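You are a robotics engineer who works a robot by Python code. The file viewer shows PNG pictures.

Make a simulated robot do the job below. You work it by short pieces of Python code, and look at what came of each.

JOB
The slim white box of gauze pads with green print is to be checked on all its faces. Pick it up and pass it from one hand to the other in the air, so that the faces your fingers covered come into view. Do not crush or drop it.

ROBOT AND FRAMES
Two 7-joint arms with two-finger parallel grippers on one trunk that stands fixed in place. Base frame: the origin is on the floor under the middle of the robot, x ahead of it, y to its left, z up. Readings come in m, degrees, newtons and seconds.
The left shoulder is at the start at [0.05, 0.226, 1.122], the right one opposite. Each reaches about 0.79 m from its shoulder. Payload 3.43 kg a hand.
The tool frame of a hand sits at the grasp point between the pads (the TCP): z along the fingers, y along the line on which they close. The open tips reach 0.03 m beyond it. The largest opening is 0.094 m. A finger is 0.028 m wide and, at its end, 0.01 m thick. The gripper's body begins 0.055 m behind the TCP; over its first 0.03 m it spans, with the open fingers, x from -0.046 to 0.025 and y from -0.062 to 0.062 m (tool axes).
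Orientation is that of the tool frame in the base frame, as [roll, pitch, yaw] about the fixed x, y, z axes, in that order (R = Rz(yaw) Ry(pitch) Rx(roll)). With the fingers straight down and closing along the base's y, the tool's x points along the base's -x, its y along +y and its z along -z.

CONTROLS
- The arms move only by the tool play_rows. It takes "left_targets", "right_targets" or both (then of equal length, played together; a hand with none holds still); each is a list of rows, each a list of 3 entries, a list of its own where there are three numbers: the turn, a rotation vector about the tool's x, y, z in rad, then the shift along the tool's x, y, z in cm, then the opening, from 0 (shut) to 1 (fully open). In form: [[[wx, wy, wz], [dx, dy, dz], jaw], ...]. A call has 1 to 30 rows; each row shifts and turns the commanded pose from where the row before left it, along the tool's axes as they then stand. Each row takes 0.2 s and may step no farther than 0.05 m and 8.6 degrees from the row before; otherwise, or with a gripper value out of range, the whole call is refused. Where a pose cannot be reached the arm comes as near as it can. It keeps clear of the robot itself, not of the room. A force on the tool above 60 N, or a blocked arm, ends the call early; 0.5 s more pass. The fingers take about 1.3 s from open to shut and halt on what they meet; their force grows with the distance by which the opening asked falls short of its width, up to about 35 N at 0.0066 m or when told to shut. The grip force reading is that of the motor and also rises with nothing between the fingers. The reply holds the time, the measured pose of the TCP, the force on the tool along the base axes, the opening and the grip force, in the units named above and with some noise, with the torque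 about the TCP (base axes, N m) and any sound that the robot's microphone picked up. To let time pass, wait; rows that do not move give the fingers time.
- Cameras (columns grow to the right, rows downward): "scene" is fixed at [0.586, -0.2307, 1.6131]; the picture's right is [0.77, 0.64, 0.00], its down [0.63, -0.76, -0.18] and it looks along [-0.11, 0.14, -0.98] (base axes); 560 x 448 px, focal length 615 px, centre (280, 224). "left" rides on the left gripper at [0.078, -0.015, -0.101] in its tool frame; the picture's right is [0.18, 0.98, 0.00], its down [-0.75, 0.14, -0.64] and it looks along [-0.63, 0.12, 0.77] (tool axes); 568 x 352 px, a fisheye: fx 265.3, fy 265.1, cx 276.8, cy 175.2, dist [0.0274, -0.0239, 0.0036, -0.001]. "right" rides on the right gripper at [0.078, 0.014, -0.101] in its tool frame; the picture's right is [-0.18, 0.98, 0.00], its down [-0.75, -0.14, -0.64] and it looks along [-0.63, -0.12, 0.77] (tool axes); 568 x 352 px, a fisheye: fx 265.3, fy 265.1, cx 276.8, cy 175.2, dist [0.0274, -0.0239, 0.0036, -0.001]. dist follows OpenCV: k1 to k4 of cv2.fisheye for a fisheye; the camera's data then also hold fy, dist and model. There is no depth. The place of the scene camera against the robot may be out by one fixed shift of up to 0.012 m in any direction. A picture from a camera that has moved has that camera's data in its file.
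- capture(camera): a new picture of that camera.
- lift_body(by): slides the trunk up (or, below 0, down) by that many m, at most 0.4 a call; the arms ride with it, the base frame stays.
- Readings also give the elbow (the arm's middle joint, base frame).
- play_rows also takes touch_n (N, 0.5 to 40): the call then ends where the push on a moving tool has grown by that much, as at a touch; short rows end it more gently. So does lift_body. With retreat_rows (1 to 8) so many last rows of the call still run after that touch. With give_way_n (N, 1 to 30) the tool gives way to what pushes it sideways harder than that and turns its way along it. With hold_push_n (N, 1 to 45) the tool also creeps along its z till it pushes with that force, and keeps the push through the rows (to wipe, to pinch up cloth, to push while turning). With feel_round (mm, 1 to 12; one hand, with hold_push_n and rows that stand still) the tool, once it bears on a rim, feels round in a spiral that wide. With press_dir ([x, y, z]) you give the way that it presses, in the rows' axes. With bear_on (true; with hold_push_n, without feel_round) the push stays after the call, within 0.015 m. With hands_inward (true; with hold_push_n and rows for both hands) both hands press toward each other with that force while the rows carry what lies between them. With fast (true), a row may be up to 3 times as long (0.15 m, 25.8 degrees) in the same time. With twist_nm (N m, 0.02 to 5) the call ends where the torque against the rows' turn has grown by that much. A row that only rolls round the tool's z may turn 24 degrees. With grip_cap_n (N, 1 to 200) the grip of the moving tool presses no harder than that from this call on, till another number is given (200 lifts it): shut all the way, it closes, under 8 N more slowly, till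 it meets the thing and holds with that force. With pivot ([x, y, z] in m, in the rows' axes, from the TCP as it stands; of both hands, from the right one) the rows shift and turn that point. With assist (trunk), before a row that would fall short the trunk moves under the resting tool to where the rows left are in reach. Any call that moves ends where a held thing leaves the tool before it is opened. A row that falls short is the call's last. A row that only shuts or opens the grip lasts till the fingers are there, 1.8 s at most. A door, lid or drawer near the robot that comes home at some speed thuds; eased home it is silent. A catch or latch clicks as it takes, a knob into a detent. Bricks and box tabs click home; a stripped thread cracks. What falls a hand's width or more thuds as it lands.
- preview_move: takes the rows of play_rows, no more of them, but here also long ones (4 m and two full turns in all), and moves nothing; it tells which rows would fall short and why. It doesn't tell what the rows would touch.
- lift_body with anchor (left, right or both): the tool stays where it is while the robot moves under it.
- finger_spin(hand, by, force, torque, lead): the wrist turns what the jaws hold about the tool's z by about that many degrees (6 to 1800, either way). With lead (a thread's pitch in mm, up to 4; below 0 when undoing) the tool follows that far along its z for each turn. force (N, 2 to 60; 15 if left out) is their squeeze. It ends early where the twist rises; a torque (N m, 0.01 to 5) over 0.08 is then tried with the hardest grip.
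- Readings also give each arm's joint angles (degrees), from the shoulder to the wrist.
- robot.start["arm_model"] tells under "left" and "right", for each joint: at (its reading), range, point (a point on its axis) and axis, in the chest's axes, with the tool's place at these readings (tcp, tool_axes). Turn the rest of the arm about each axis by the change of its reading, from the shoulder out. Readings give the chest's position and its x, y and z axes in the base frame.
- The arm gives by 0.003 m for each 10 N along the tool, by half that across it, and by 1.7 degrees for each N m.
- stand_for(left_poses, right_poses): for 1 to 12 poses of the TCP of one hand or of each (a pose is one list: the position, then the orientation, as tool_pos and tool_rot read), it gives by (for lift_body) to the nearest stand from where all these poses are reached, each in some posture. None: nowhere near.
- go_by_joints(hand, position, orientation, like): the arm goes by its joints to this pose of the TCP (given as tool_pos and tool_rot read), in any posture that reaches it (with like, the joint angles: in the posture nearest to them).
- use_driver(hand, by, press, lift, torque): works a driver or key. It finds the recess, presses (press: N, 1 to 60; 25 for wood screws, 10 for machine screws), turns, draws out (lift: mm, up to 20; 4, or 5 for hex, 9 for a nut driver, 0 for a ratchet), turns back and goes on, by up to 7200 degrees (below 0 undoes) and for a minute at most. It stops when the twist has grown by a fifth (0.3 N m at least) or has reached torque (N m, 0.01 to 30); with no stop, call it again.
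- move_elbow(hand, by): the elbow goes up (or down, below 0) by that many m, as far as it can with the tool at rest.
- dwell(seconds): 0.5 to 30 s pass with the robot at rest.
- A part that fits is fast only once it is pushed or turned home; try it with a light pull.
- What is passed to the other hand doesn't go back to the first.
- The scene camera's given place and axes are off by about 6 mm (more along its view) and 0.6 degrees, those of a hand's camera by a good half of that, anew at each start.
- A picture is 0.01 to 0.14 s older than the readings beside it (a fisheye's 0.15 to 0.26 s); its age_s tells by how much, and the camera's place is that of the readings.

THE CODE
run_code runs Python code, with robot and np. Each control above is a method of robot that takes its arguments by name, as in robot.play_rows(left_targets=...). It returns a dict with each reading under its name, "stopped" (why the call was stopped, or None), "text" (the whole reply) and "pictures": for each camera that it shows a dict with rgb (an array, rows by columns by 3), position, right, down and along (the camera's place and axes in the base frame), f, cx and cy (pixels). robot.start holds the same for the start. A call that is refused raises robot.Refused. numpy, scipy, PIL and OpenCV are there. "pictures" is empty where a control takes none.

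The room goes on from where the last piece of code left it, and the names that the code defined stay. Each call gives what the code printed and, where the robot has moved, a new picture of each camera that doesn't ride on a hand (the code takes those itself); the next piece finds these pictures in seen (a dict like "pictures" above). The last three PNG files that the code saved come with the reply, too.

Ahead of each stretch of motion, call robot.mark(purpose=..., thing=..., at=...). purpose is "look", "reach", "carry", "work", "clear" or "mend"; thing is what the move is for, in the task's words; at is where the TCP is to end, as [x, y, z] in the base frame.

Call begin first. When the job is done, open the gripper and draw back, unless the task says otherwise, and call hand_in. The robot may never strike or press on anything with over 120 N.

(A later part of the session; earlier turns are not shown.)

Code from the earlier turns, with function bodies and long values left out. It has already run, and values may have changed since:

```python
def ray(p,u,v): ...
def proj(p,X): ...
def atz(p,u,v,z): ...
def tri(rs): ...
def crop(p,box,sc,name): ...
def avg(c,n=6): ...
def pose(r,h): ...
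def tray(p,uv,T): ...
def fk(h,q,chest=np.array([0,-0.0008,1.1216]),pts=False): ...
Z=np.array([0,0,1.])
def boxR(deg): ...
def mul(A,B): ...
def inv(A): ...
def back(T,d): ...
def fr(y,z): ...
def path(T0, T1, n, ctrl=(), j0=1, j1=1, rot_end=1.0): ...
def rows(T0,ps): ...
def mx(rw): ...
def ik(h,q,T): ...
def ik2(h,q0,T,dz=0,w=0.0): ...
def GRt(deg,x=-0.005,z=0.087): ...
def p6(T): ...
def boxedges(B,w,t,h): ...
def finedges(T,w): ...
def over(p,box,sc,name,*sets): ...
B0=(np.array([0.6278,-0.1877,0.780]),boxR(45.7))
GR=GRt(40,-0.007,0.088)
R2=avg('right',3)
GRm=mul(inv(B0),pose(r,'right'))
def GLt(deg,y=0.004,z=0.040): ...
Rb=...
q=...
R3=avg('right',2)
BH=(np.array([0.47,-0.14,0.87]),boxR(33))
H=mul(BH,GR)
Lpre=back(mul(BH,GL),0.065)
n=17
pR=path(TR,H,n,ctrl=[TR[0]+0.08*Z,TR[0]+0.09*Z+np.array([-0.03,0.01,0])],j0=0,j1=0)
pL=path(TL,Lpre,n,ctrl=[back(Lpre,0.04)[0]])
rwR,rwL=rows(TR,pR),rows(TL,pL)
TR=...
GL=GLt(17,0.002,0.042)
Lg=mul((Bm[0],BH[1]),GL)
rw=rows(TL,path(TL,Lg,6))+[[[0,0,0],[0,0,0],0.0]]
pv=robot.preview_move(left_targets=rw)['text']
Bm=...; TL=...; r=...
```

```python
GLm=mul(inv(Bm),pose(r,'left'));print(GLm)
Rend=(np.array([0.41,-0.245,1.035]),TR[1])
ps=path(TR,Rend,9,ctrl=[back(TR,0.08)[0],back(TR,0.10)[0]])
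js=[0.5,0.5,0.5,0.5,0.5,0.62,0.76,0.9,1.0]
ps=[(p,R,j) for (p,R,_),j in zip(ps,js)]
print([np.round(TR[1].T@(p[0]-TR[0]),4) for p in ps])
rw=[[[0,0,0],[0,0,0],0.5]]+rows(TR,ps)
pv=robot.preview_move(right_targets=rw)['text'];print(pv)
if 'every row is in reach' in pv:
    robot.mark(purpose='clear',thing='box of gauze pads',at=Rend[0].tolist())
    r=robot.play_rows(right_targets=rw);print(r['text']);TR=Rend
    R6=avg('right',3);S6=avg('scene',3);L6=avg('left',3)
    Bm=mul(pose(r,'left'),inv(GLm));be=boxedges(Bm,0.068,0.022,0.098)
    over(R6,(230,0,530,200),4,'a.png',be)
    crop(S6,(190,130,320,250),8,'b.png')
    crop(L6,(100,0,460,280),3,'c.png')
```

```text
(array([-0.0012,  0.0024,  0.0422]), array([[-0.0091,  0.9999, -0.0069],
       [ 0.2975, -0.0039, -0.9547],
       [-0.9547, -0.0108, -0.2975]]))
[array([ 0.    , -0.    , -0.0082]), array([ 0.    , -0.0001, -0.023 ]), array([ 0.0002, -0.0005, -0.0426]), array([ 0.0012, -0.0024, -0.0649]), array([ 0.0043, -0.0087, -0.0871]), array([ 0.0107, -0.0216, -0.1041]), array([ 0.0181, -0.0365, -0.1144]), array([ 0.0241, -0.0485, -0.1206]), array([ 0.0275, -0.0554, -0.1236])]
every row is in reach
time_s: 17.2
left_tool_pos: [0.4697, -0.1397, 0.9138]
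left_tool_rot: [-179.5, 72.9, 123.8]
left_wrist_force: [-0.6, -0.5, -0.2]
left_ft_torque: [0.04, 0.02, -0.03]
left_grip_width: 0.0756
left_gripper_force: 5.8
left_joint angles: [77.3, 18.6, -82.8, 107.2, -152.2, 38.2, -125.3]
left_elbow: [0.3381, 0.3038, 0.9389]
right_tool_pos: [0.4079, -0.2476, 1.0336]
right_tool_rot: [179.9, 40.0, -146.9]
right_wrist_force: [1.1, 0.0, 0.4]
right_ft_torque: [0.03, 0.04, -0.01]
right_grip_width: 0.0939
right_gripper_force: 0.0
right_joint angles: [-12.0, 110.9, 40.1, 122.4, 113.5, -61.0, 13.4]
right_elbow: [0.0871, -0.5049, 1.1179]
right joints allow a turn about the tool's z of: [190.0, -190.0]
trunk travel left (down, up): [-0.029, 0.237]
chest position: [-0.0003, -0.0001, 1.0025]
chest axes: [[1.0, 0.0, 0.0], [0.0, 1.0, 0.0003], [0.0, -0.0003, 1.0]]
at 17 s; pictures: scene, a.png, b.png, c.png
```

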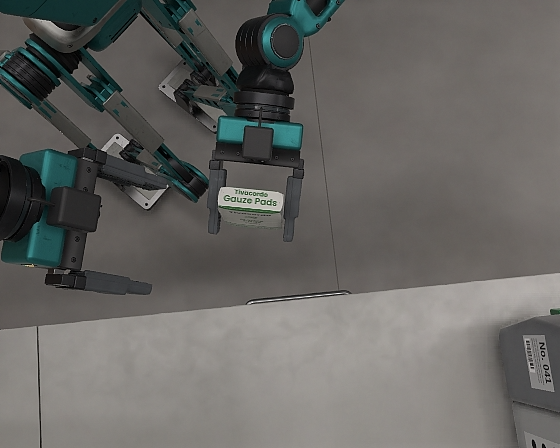

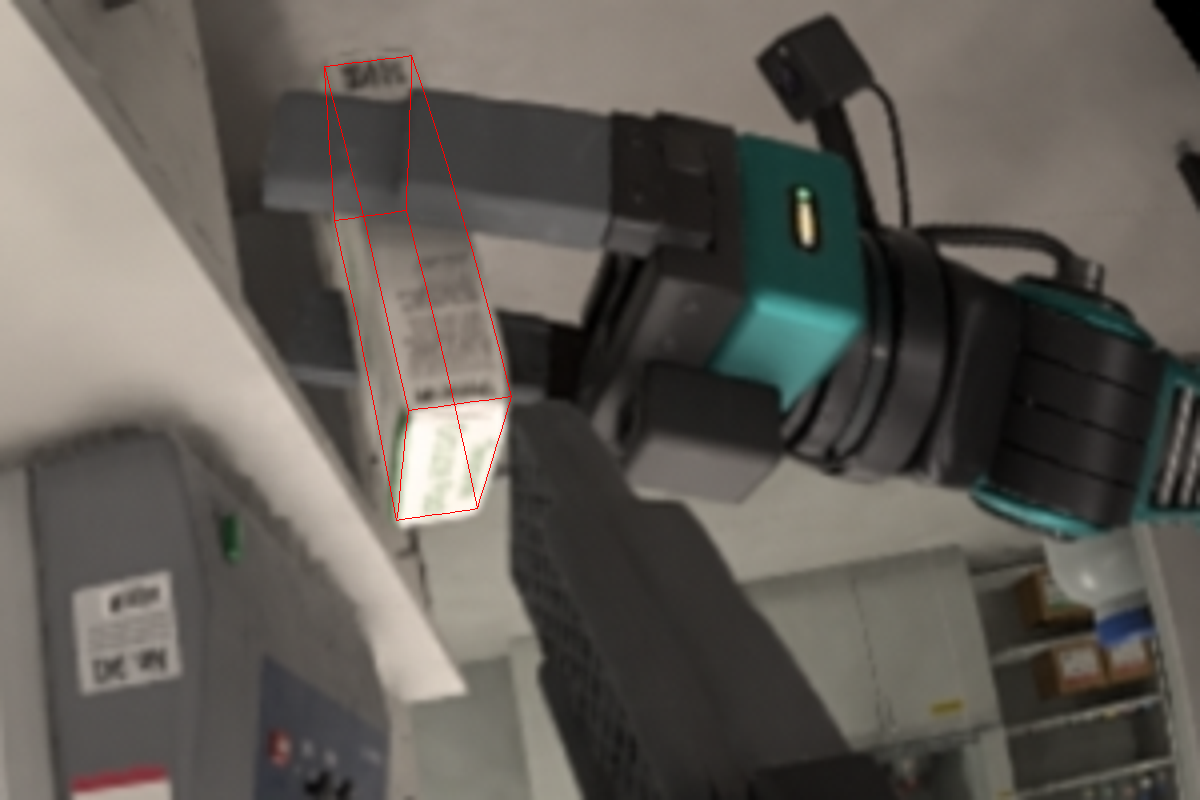

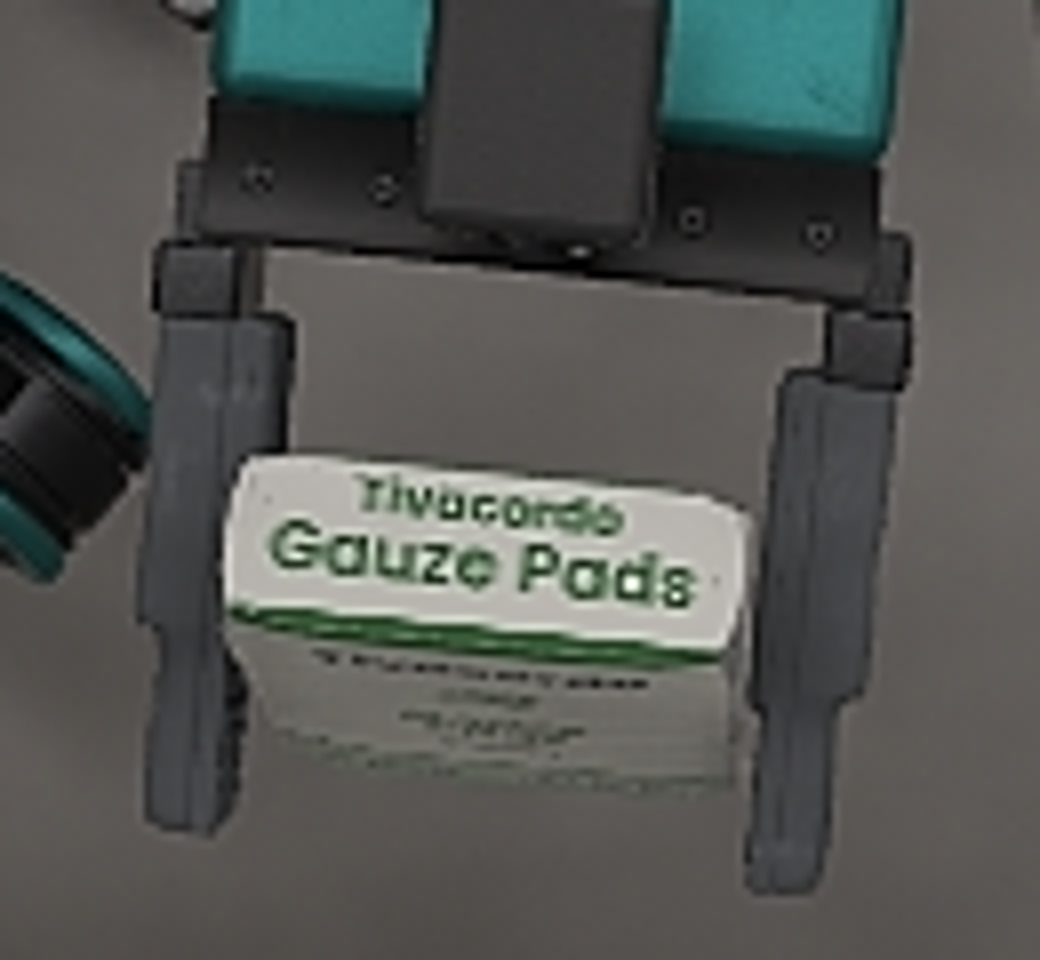

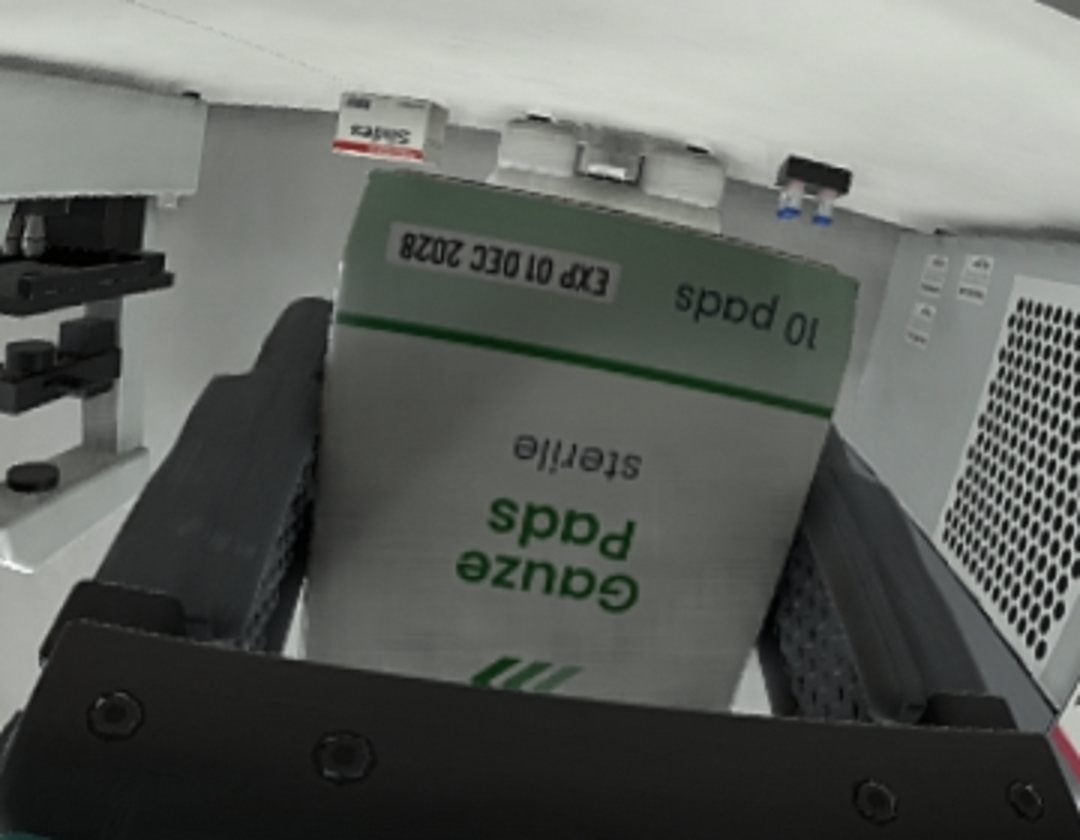

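```python
Lp=mul(B0,GLm);print(Lp[0])
Lup=(np.array([Lp[0][0]+0.0007,Lp[0][1],0.828]),Lp[1])
rw=rows(TL,path(TL,Lup,13,ctrl=[Lup[0]+np.array([-0.04,0.012,0.085]),Lup[0]+0.06*Z],j0=0,j1=0));print(mx(rw))
dn=[[[0,0,0],(100*Lp[1].T@(-0.0008*Z)).tolist(),0.0]]*11
pv=robot.preview_move(left_targets=rw+dn)['text'];print(pv)
if 'every row is in reach' in pv:
    robot.mark(purpose='carry',thing='box of gauze pads',at=Lp[0].tolist())
    r=robot.play_rows(left_targets=rw);print(r['text']);TL=Lup
    if r['stopped'] is None:
        r=robot.play_rows(left_targets=dn,touch_n=2.5);print(r['text'])
    R7=avg('right',3);S7=avg('scene',3);L7=avg('left',3)
    be=boxedges(B0,0.068,0.022,0.098)
    over(R7,(180,20,420,200),5,'a.png',be)
    over(S7,(265,275,385,380),9,'b.png',be)
    crop(L7,(100,0,460,280),3,'c.png')
```

```text
[ 0.6253 -0.1869  0.8222]
(np.float64(1.3193028978687007), np.float64(2.192897813952099))
every row is in reach
time_s: 20.2
left_tool_pos: [0.6272, -0.1863, 0.8267]
left_tool_rot: [-177.9, 72.5, 137.5]
left_wrist_force: [0.1, 1.1, 0.2]
left_ft_torque: [-0.04, 0.0, -0.02]
left_grip_width: 0.0756
left_gripper_force: 5.8
left_joint angles: [71.6, -3.6, -83.7, 57.2, -156.9, 20.6, -128.8]
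left_elbow: [0.3343, 0.1848, 0.9096]
right_tool_pos: [0.4082, -0.2461, 1.033]
right_tool_rot: [-180.0, 39.8, -147.0]
right_wrist_force: [-0.3, 0.1, 0.1]
right_ft_torque: [0.0, 0.02, -0.02]
right_grip_width: 0.0939
right_gripper_force: 0.1
right_joint angles: [-12.1, 111.0, 40.2, 122.5, 113.5, -61.0, 13.5]
right_elbow: [0.0899, -0.5028, 1.1206]
left joints allow a turn about the tool's z of: [70.0, -120.0]
trunk travel left (down, up): [-0.029, 0.237]
chest position: [-0.0003, 0.0001, 1.0025]
chest axes: [[1.0, 0.0, -0.0001], [0.0, 1.0, 0.0], [0.0001, 0.0, 1.0]]
time_s: 23.1
left_tool_pos: [0.6259, -0.1855, 0.8196]
left_tool_rot: [-177.8, 72.7, 137.6]
left_wrist_force: [-0.5, 0.2, -0.1]
left_ft_torque: [0.03, -0.04, -0.03]
left_grip_width: 0.0756
left_gripper_force: 6.0
left_joint angles: [70.7, -3.8, -83.4, 56.9, -158.2, 20.3, -128.6]
left_elbow: [0.3372, 0.1874, 0.8997]
right_tool_pos: [0.4081, -0.2461, 1.0331]
right_tool_rot: [179.9, 39.8, -147.0]
right_wrist_force: [-0.3, -0.1, -0.1]
right_ft_torque: [0.04, 0.02, -0.01]
right_grip_width: 0.0939
right_gripper_force: 0.1
right_joint angles: [-12.1, 111.0, 40.2, 122.5, 113.5, -61.0, 13.5]
right_elbow: [0.0899, -0.5028, 1.1206]
left joints allow a turn about the tool's z of: [60.0, -120.0]
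trunk travel left (down, up): [-0.03, 0.237]
chest position: [-0.0003, 0.0001, 1.0025]
chest axes: [[1.0, 0.0, 0.0], [0.0, 1.0, 0.0], [0.0, 0.0, 1.0]]
stopped in row 11 (left hand): the force on the tool changed by as much as was asked; the commanded pose now lies on the row's line, as far along as the tool got
at 23 s; pictures: scene, a.png, b.png, c.png
```

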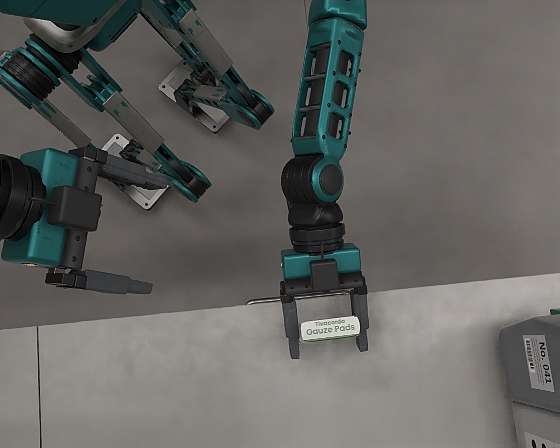

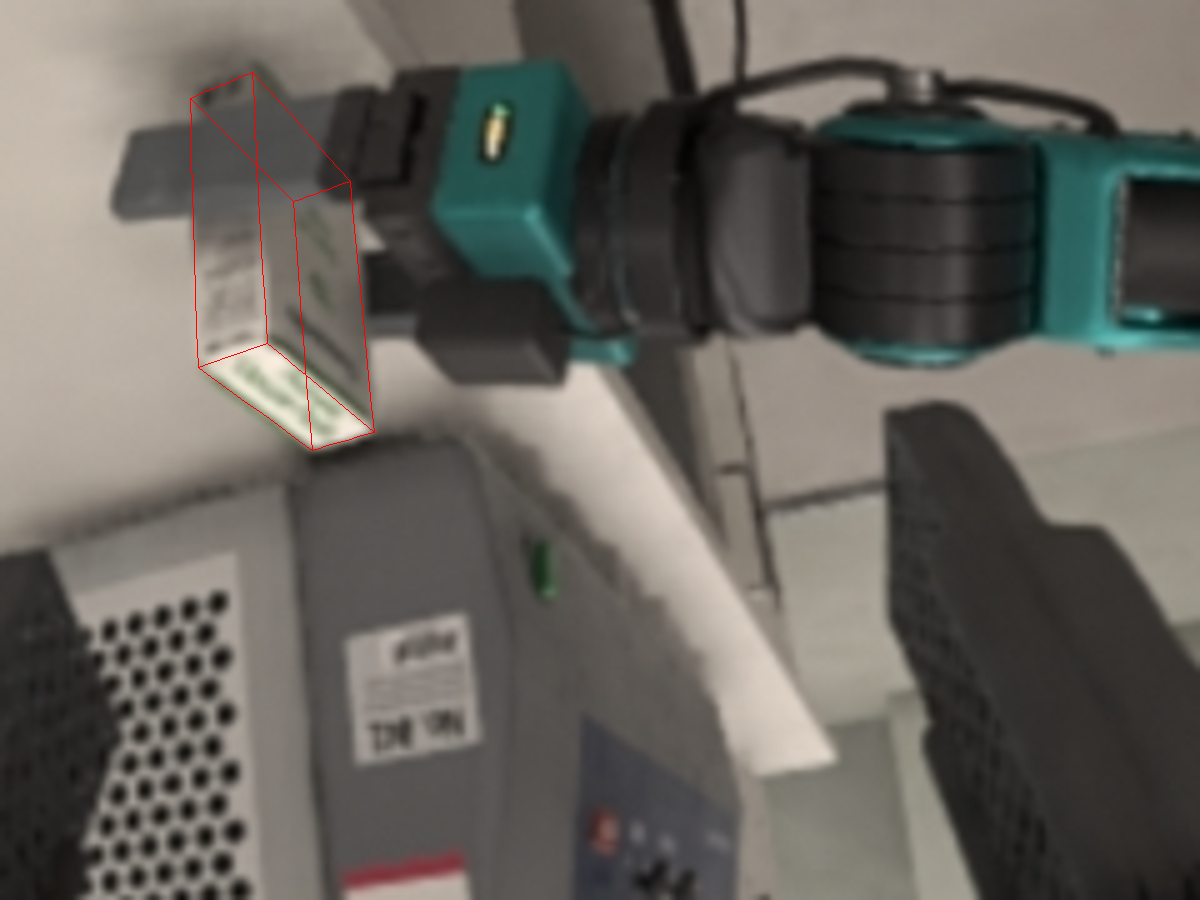

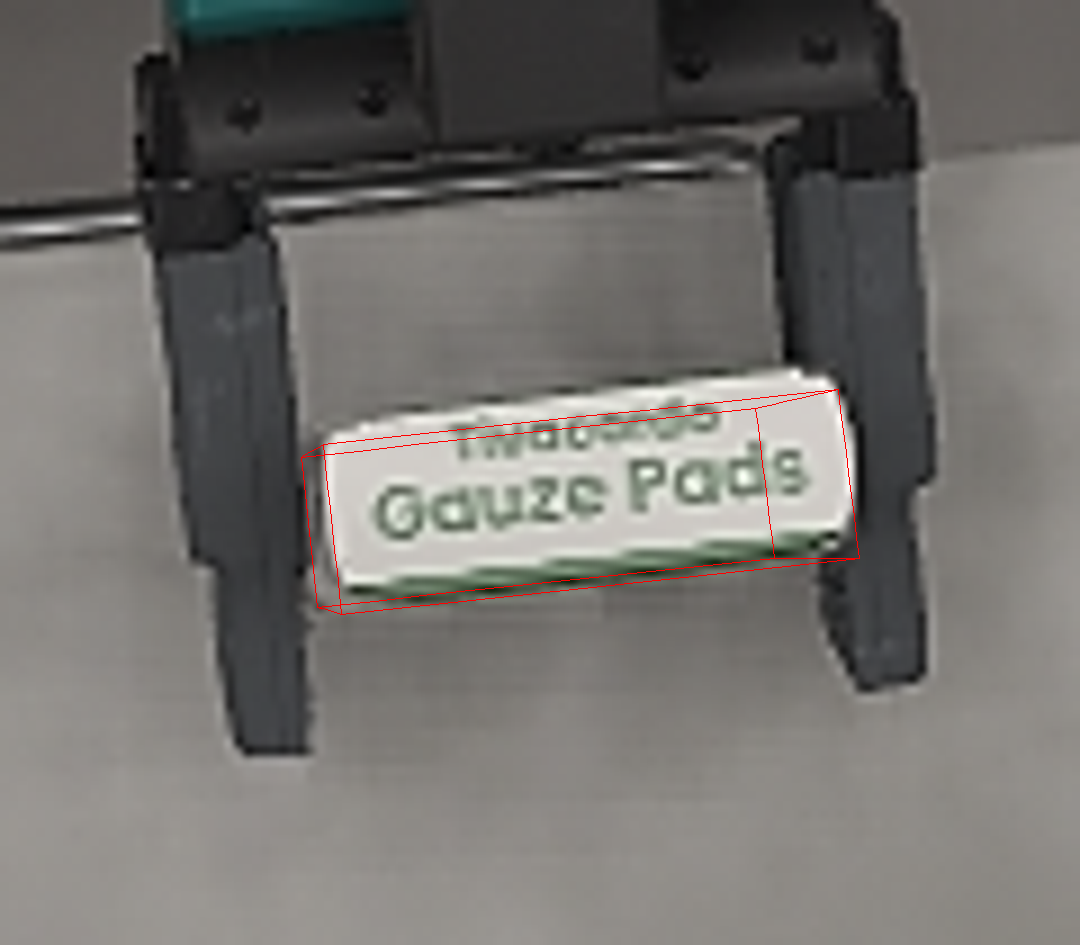

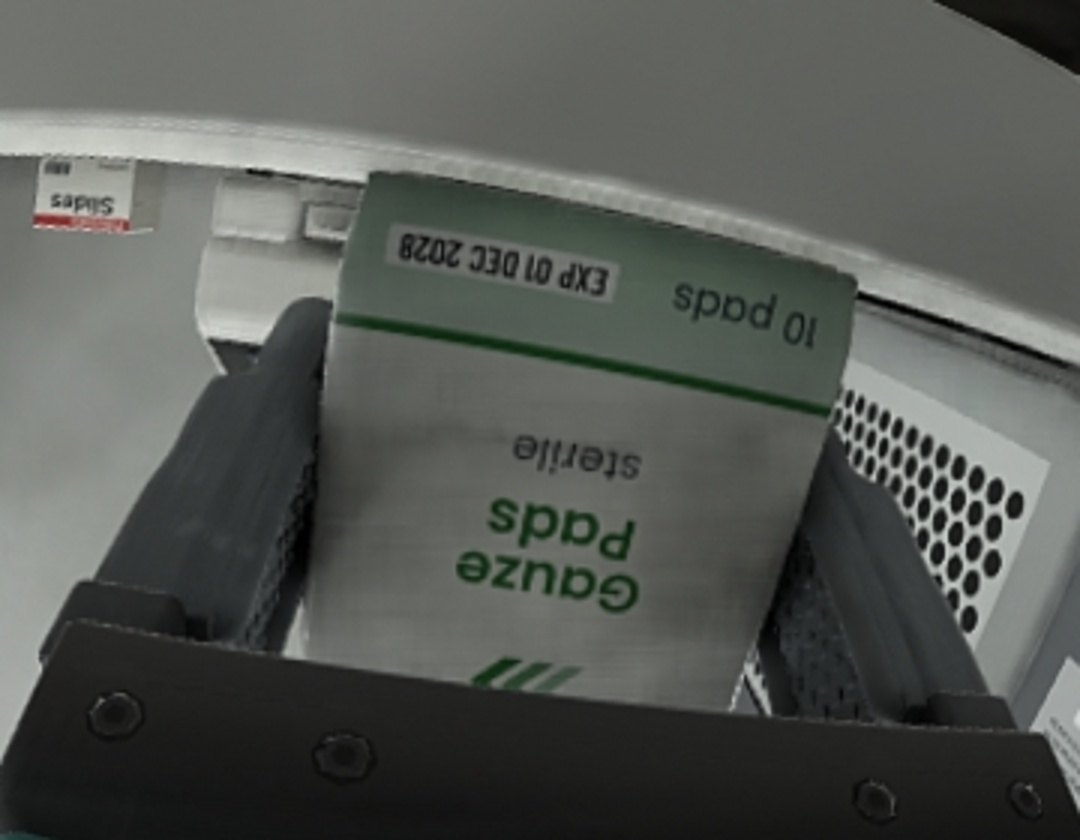

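```python
TL=(np.array([Lup[0][0],Lup[0][1],0.8196]),Lup[1])
Lend=(back(TL,0.13)[0]+0.035*Z,TL[1])
rw=[[[0,0,0],[0,0,0],1.0]]+rows(TL,path(TL,Lend,8,ctrl=[back(TL,0.08)[0]]))
pv=robot.preview_move(left_targets=rw)['text'];print(pv)
if 'every row is in reach' in pv:
    robot.mark(purpose='clear',thing='box of gauze pads',at=Lend[0].tolist())
    r=robot.play_rows(left_targets=rw);print(r['text'])
    R8=avg('right',3);S8=avg('scene',3);L8=avg('left',3)
    over(R8,(180,20,420,200),5,'a.png',be)
    over(S8,(265,275,385,380),9,'b.png',be)
    crop(L8,(100,0,460,280),3,'c.png')
```

```text
every row is in reach
time_s: 25.5
left_tool_pos: [0.5371, -0.1016, 0.8934]
left_tool_rot: [-177.8, 72.7, 137.6]
left_wrist_force: [0.1, -0.4, -0.2]
left_ft_torque: [0.0, 0.03, 0.03]
left_grip_width: 0.0936
left_gripper_force: 0.0
left_joint angles: [71.8, 19.4, -78.6, 100.3, -158.5, 41.6, -124.1]
left_elbow: [0.3283, 0.3078, 0.9141]
right_tool_pos: [0.4081, -0.2461, 1.0331]
right_tool_rot: [-180.0, 40.1, -147.0]
right_wrist_force: [0.2, 0.1, -0.1]
right_ft_torque: [0.01, 0.0, -0.01]
right_grip_width: 0.0939
right_gripper_force: 0.1
right_joint angles: [-12.1, 111.0, 40.2, 122.4, 113.5, -61.0, 13.5]
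right_elbow: [0.0899, -0.5028, 1.1206]
left joints allow a turn about the tool's z of: [70.0, -360.0]
trunk travel left (down, up): [-0.03, 0.237]
chest position: [-0.0004, 0.0001, 1.0025]
chest axes: [[1.0, 0.0, 0.0001], [0.0, 1.0, 0.0], [-0.0001, 0.0, 1.0]]
at 26 s; pictures: scene, a.png, b.png, c.png
```

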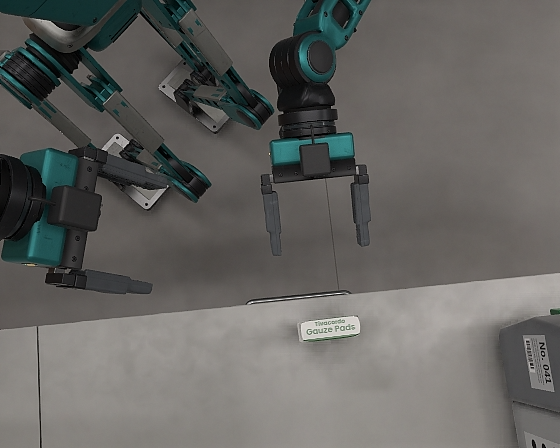

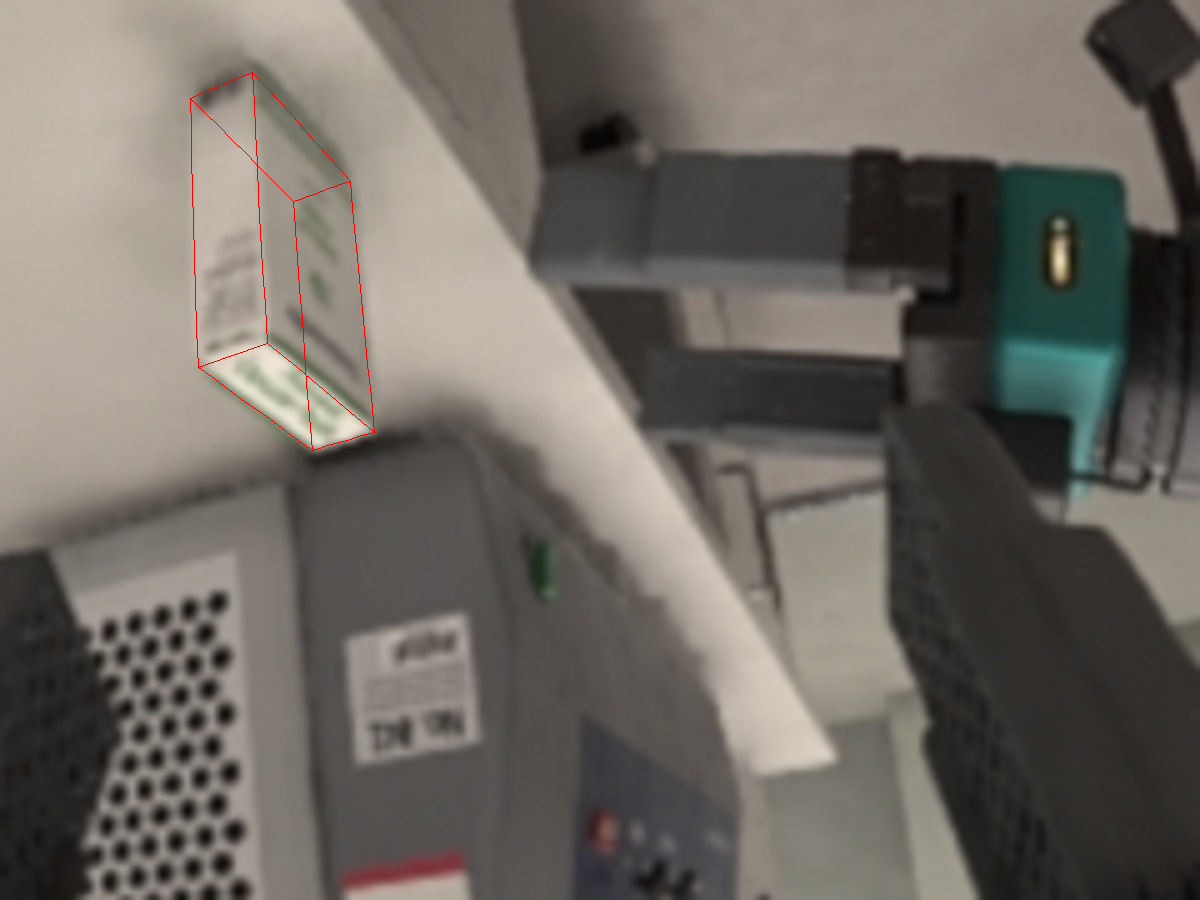

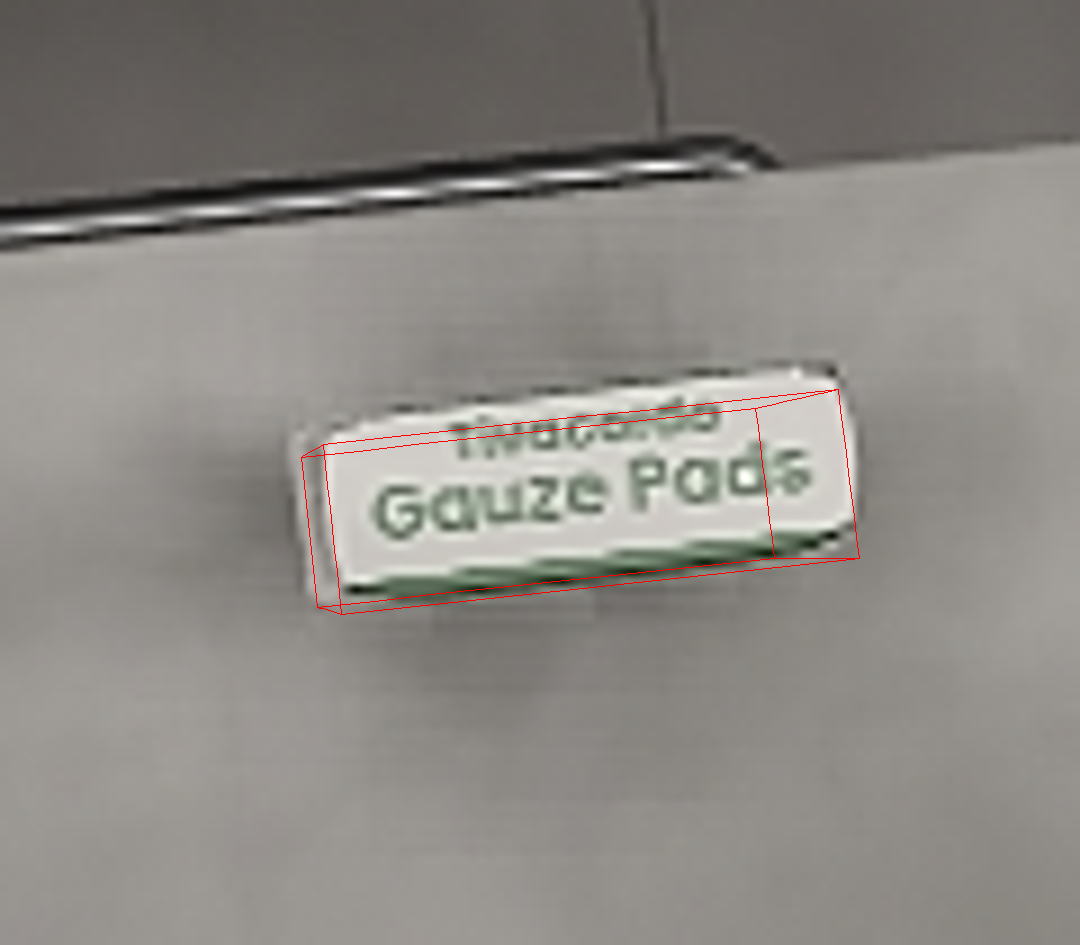

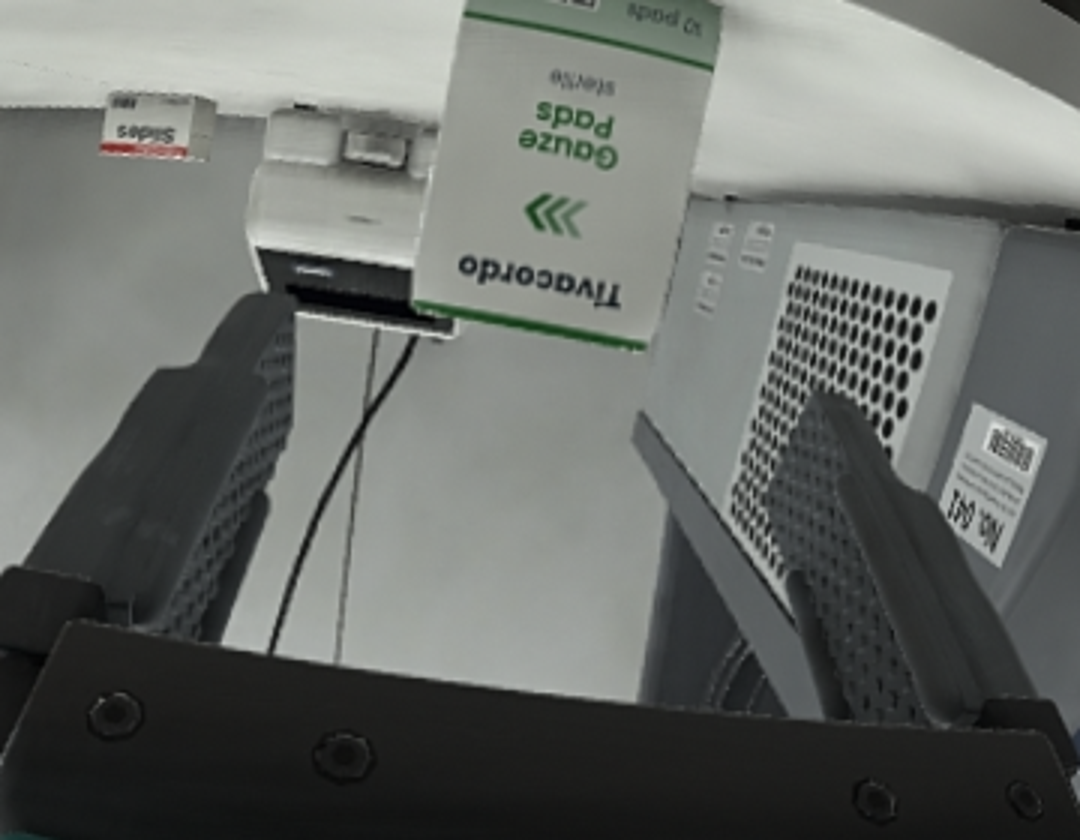

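Request:
hand_in()

```text
Handed in.
```

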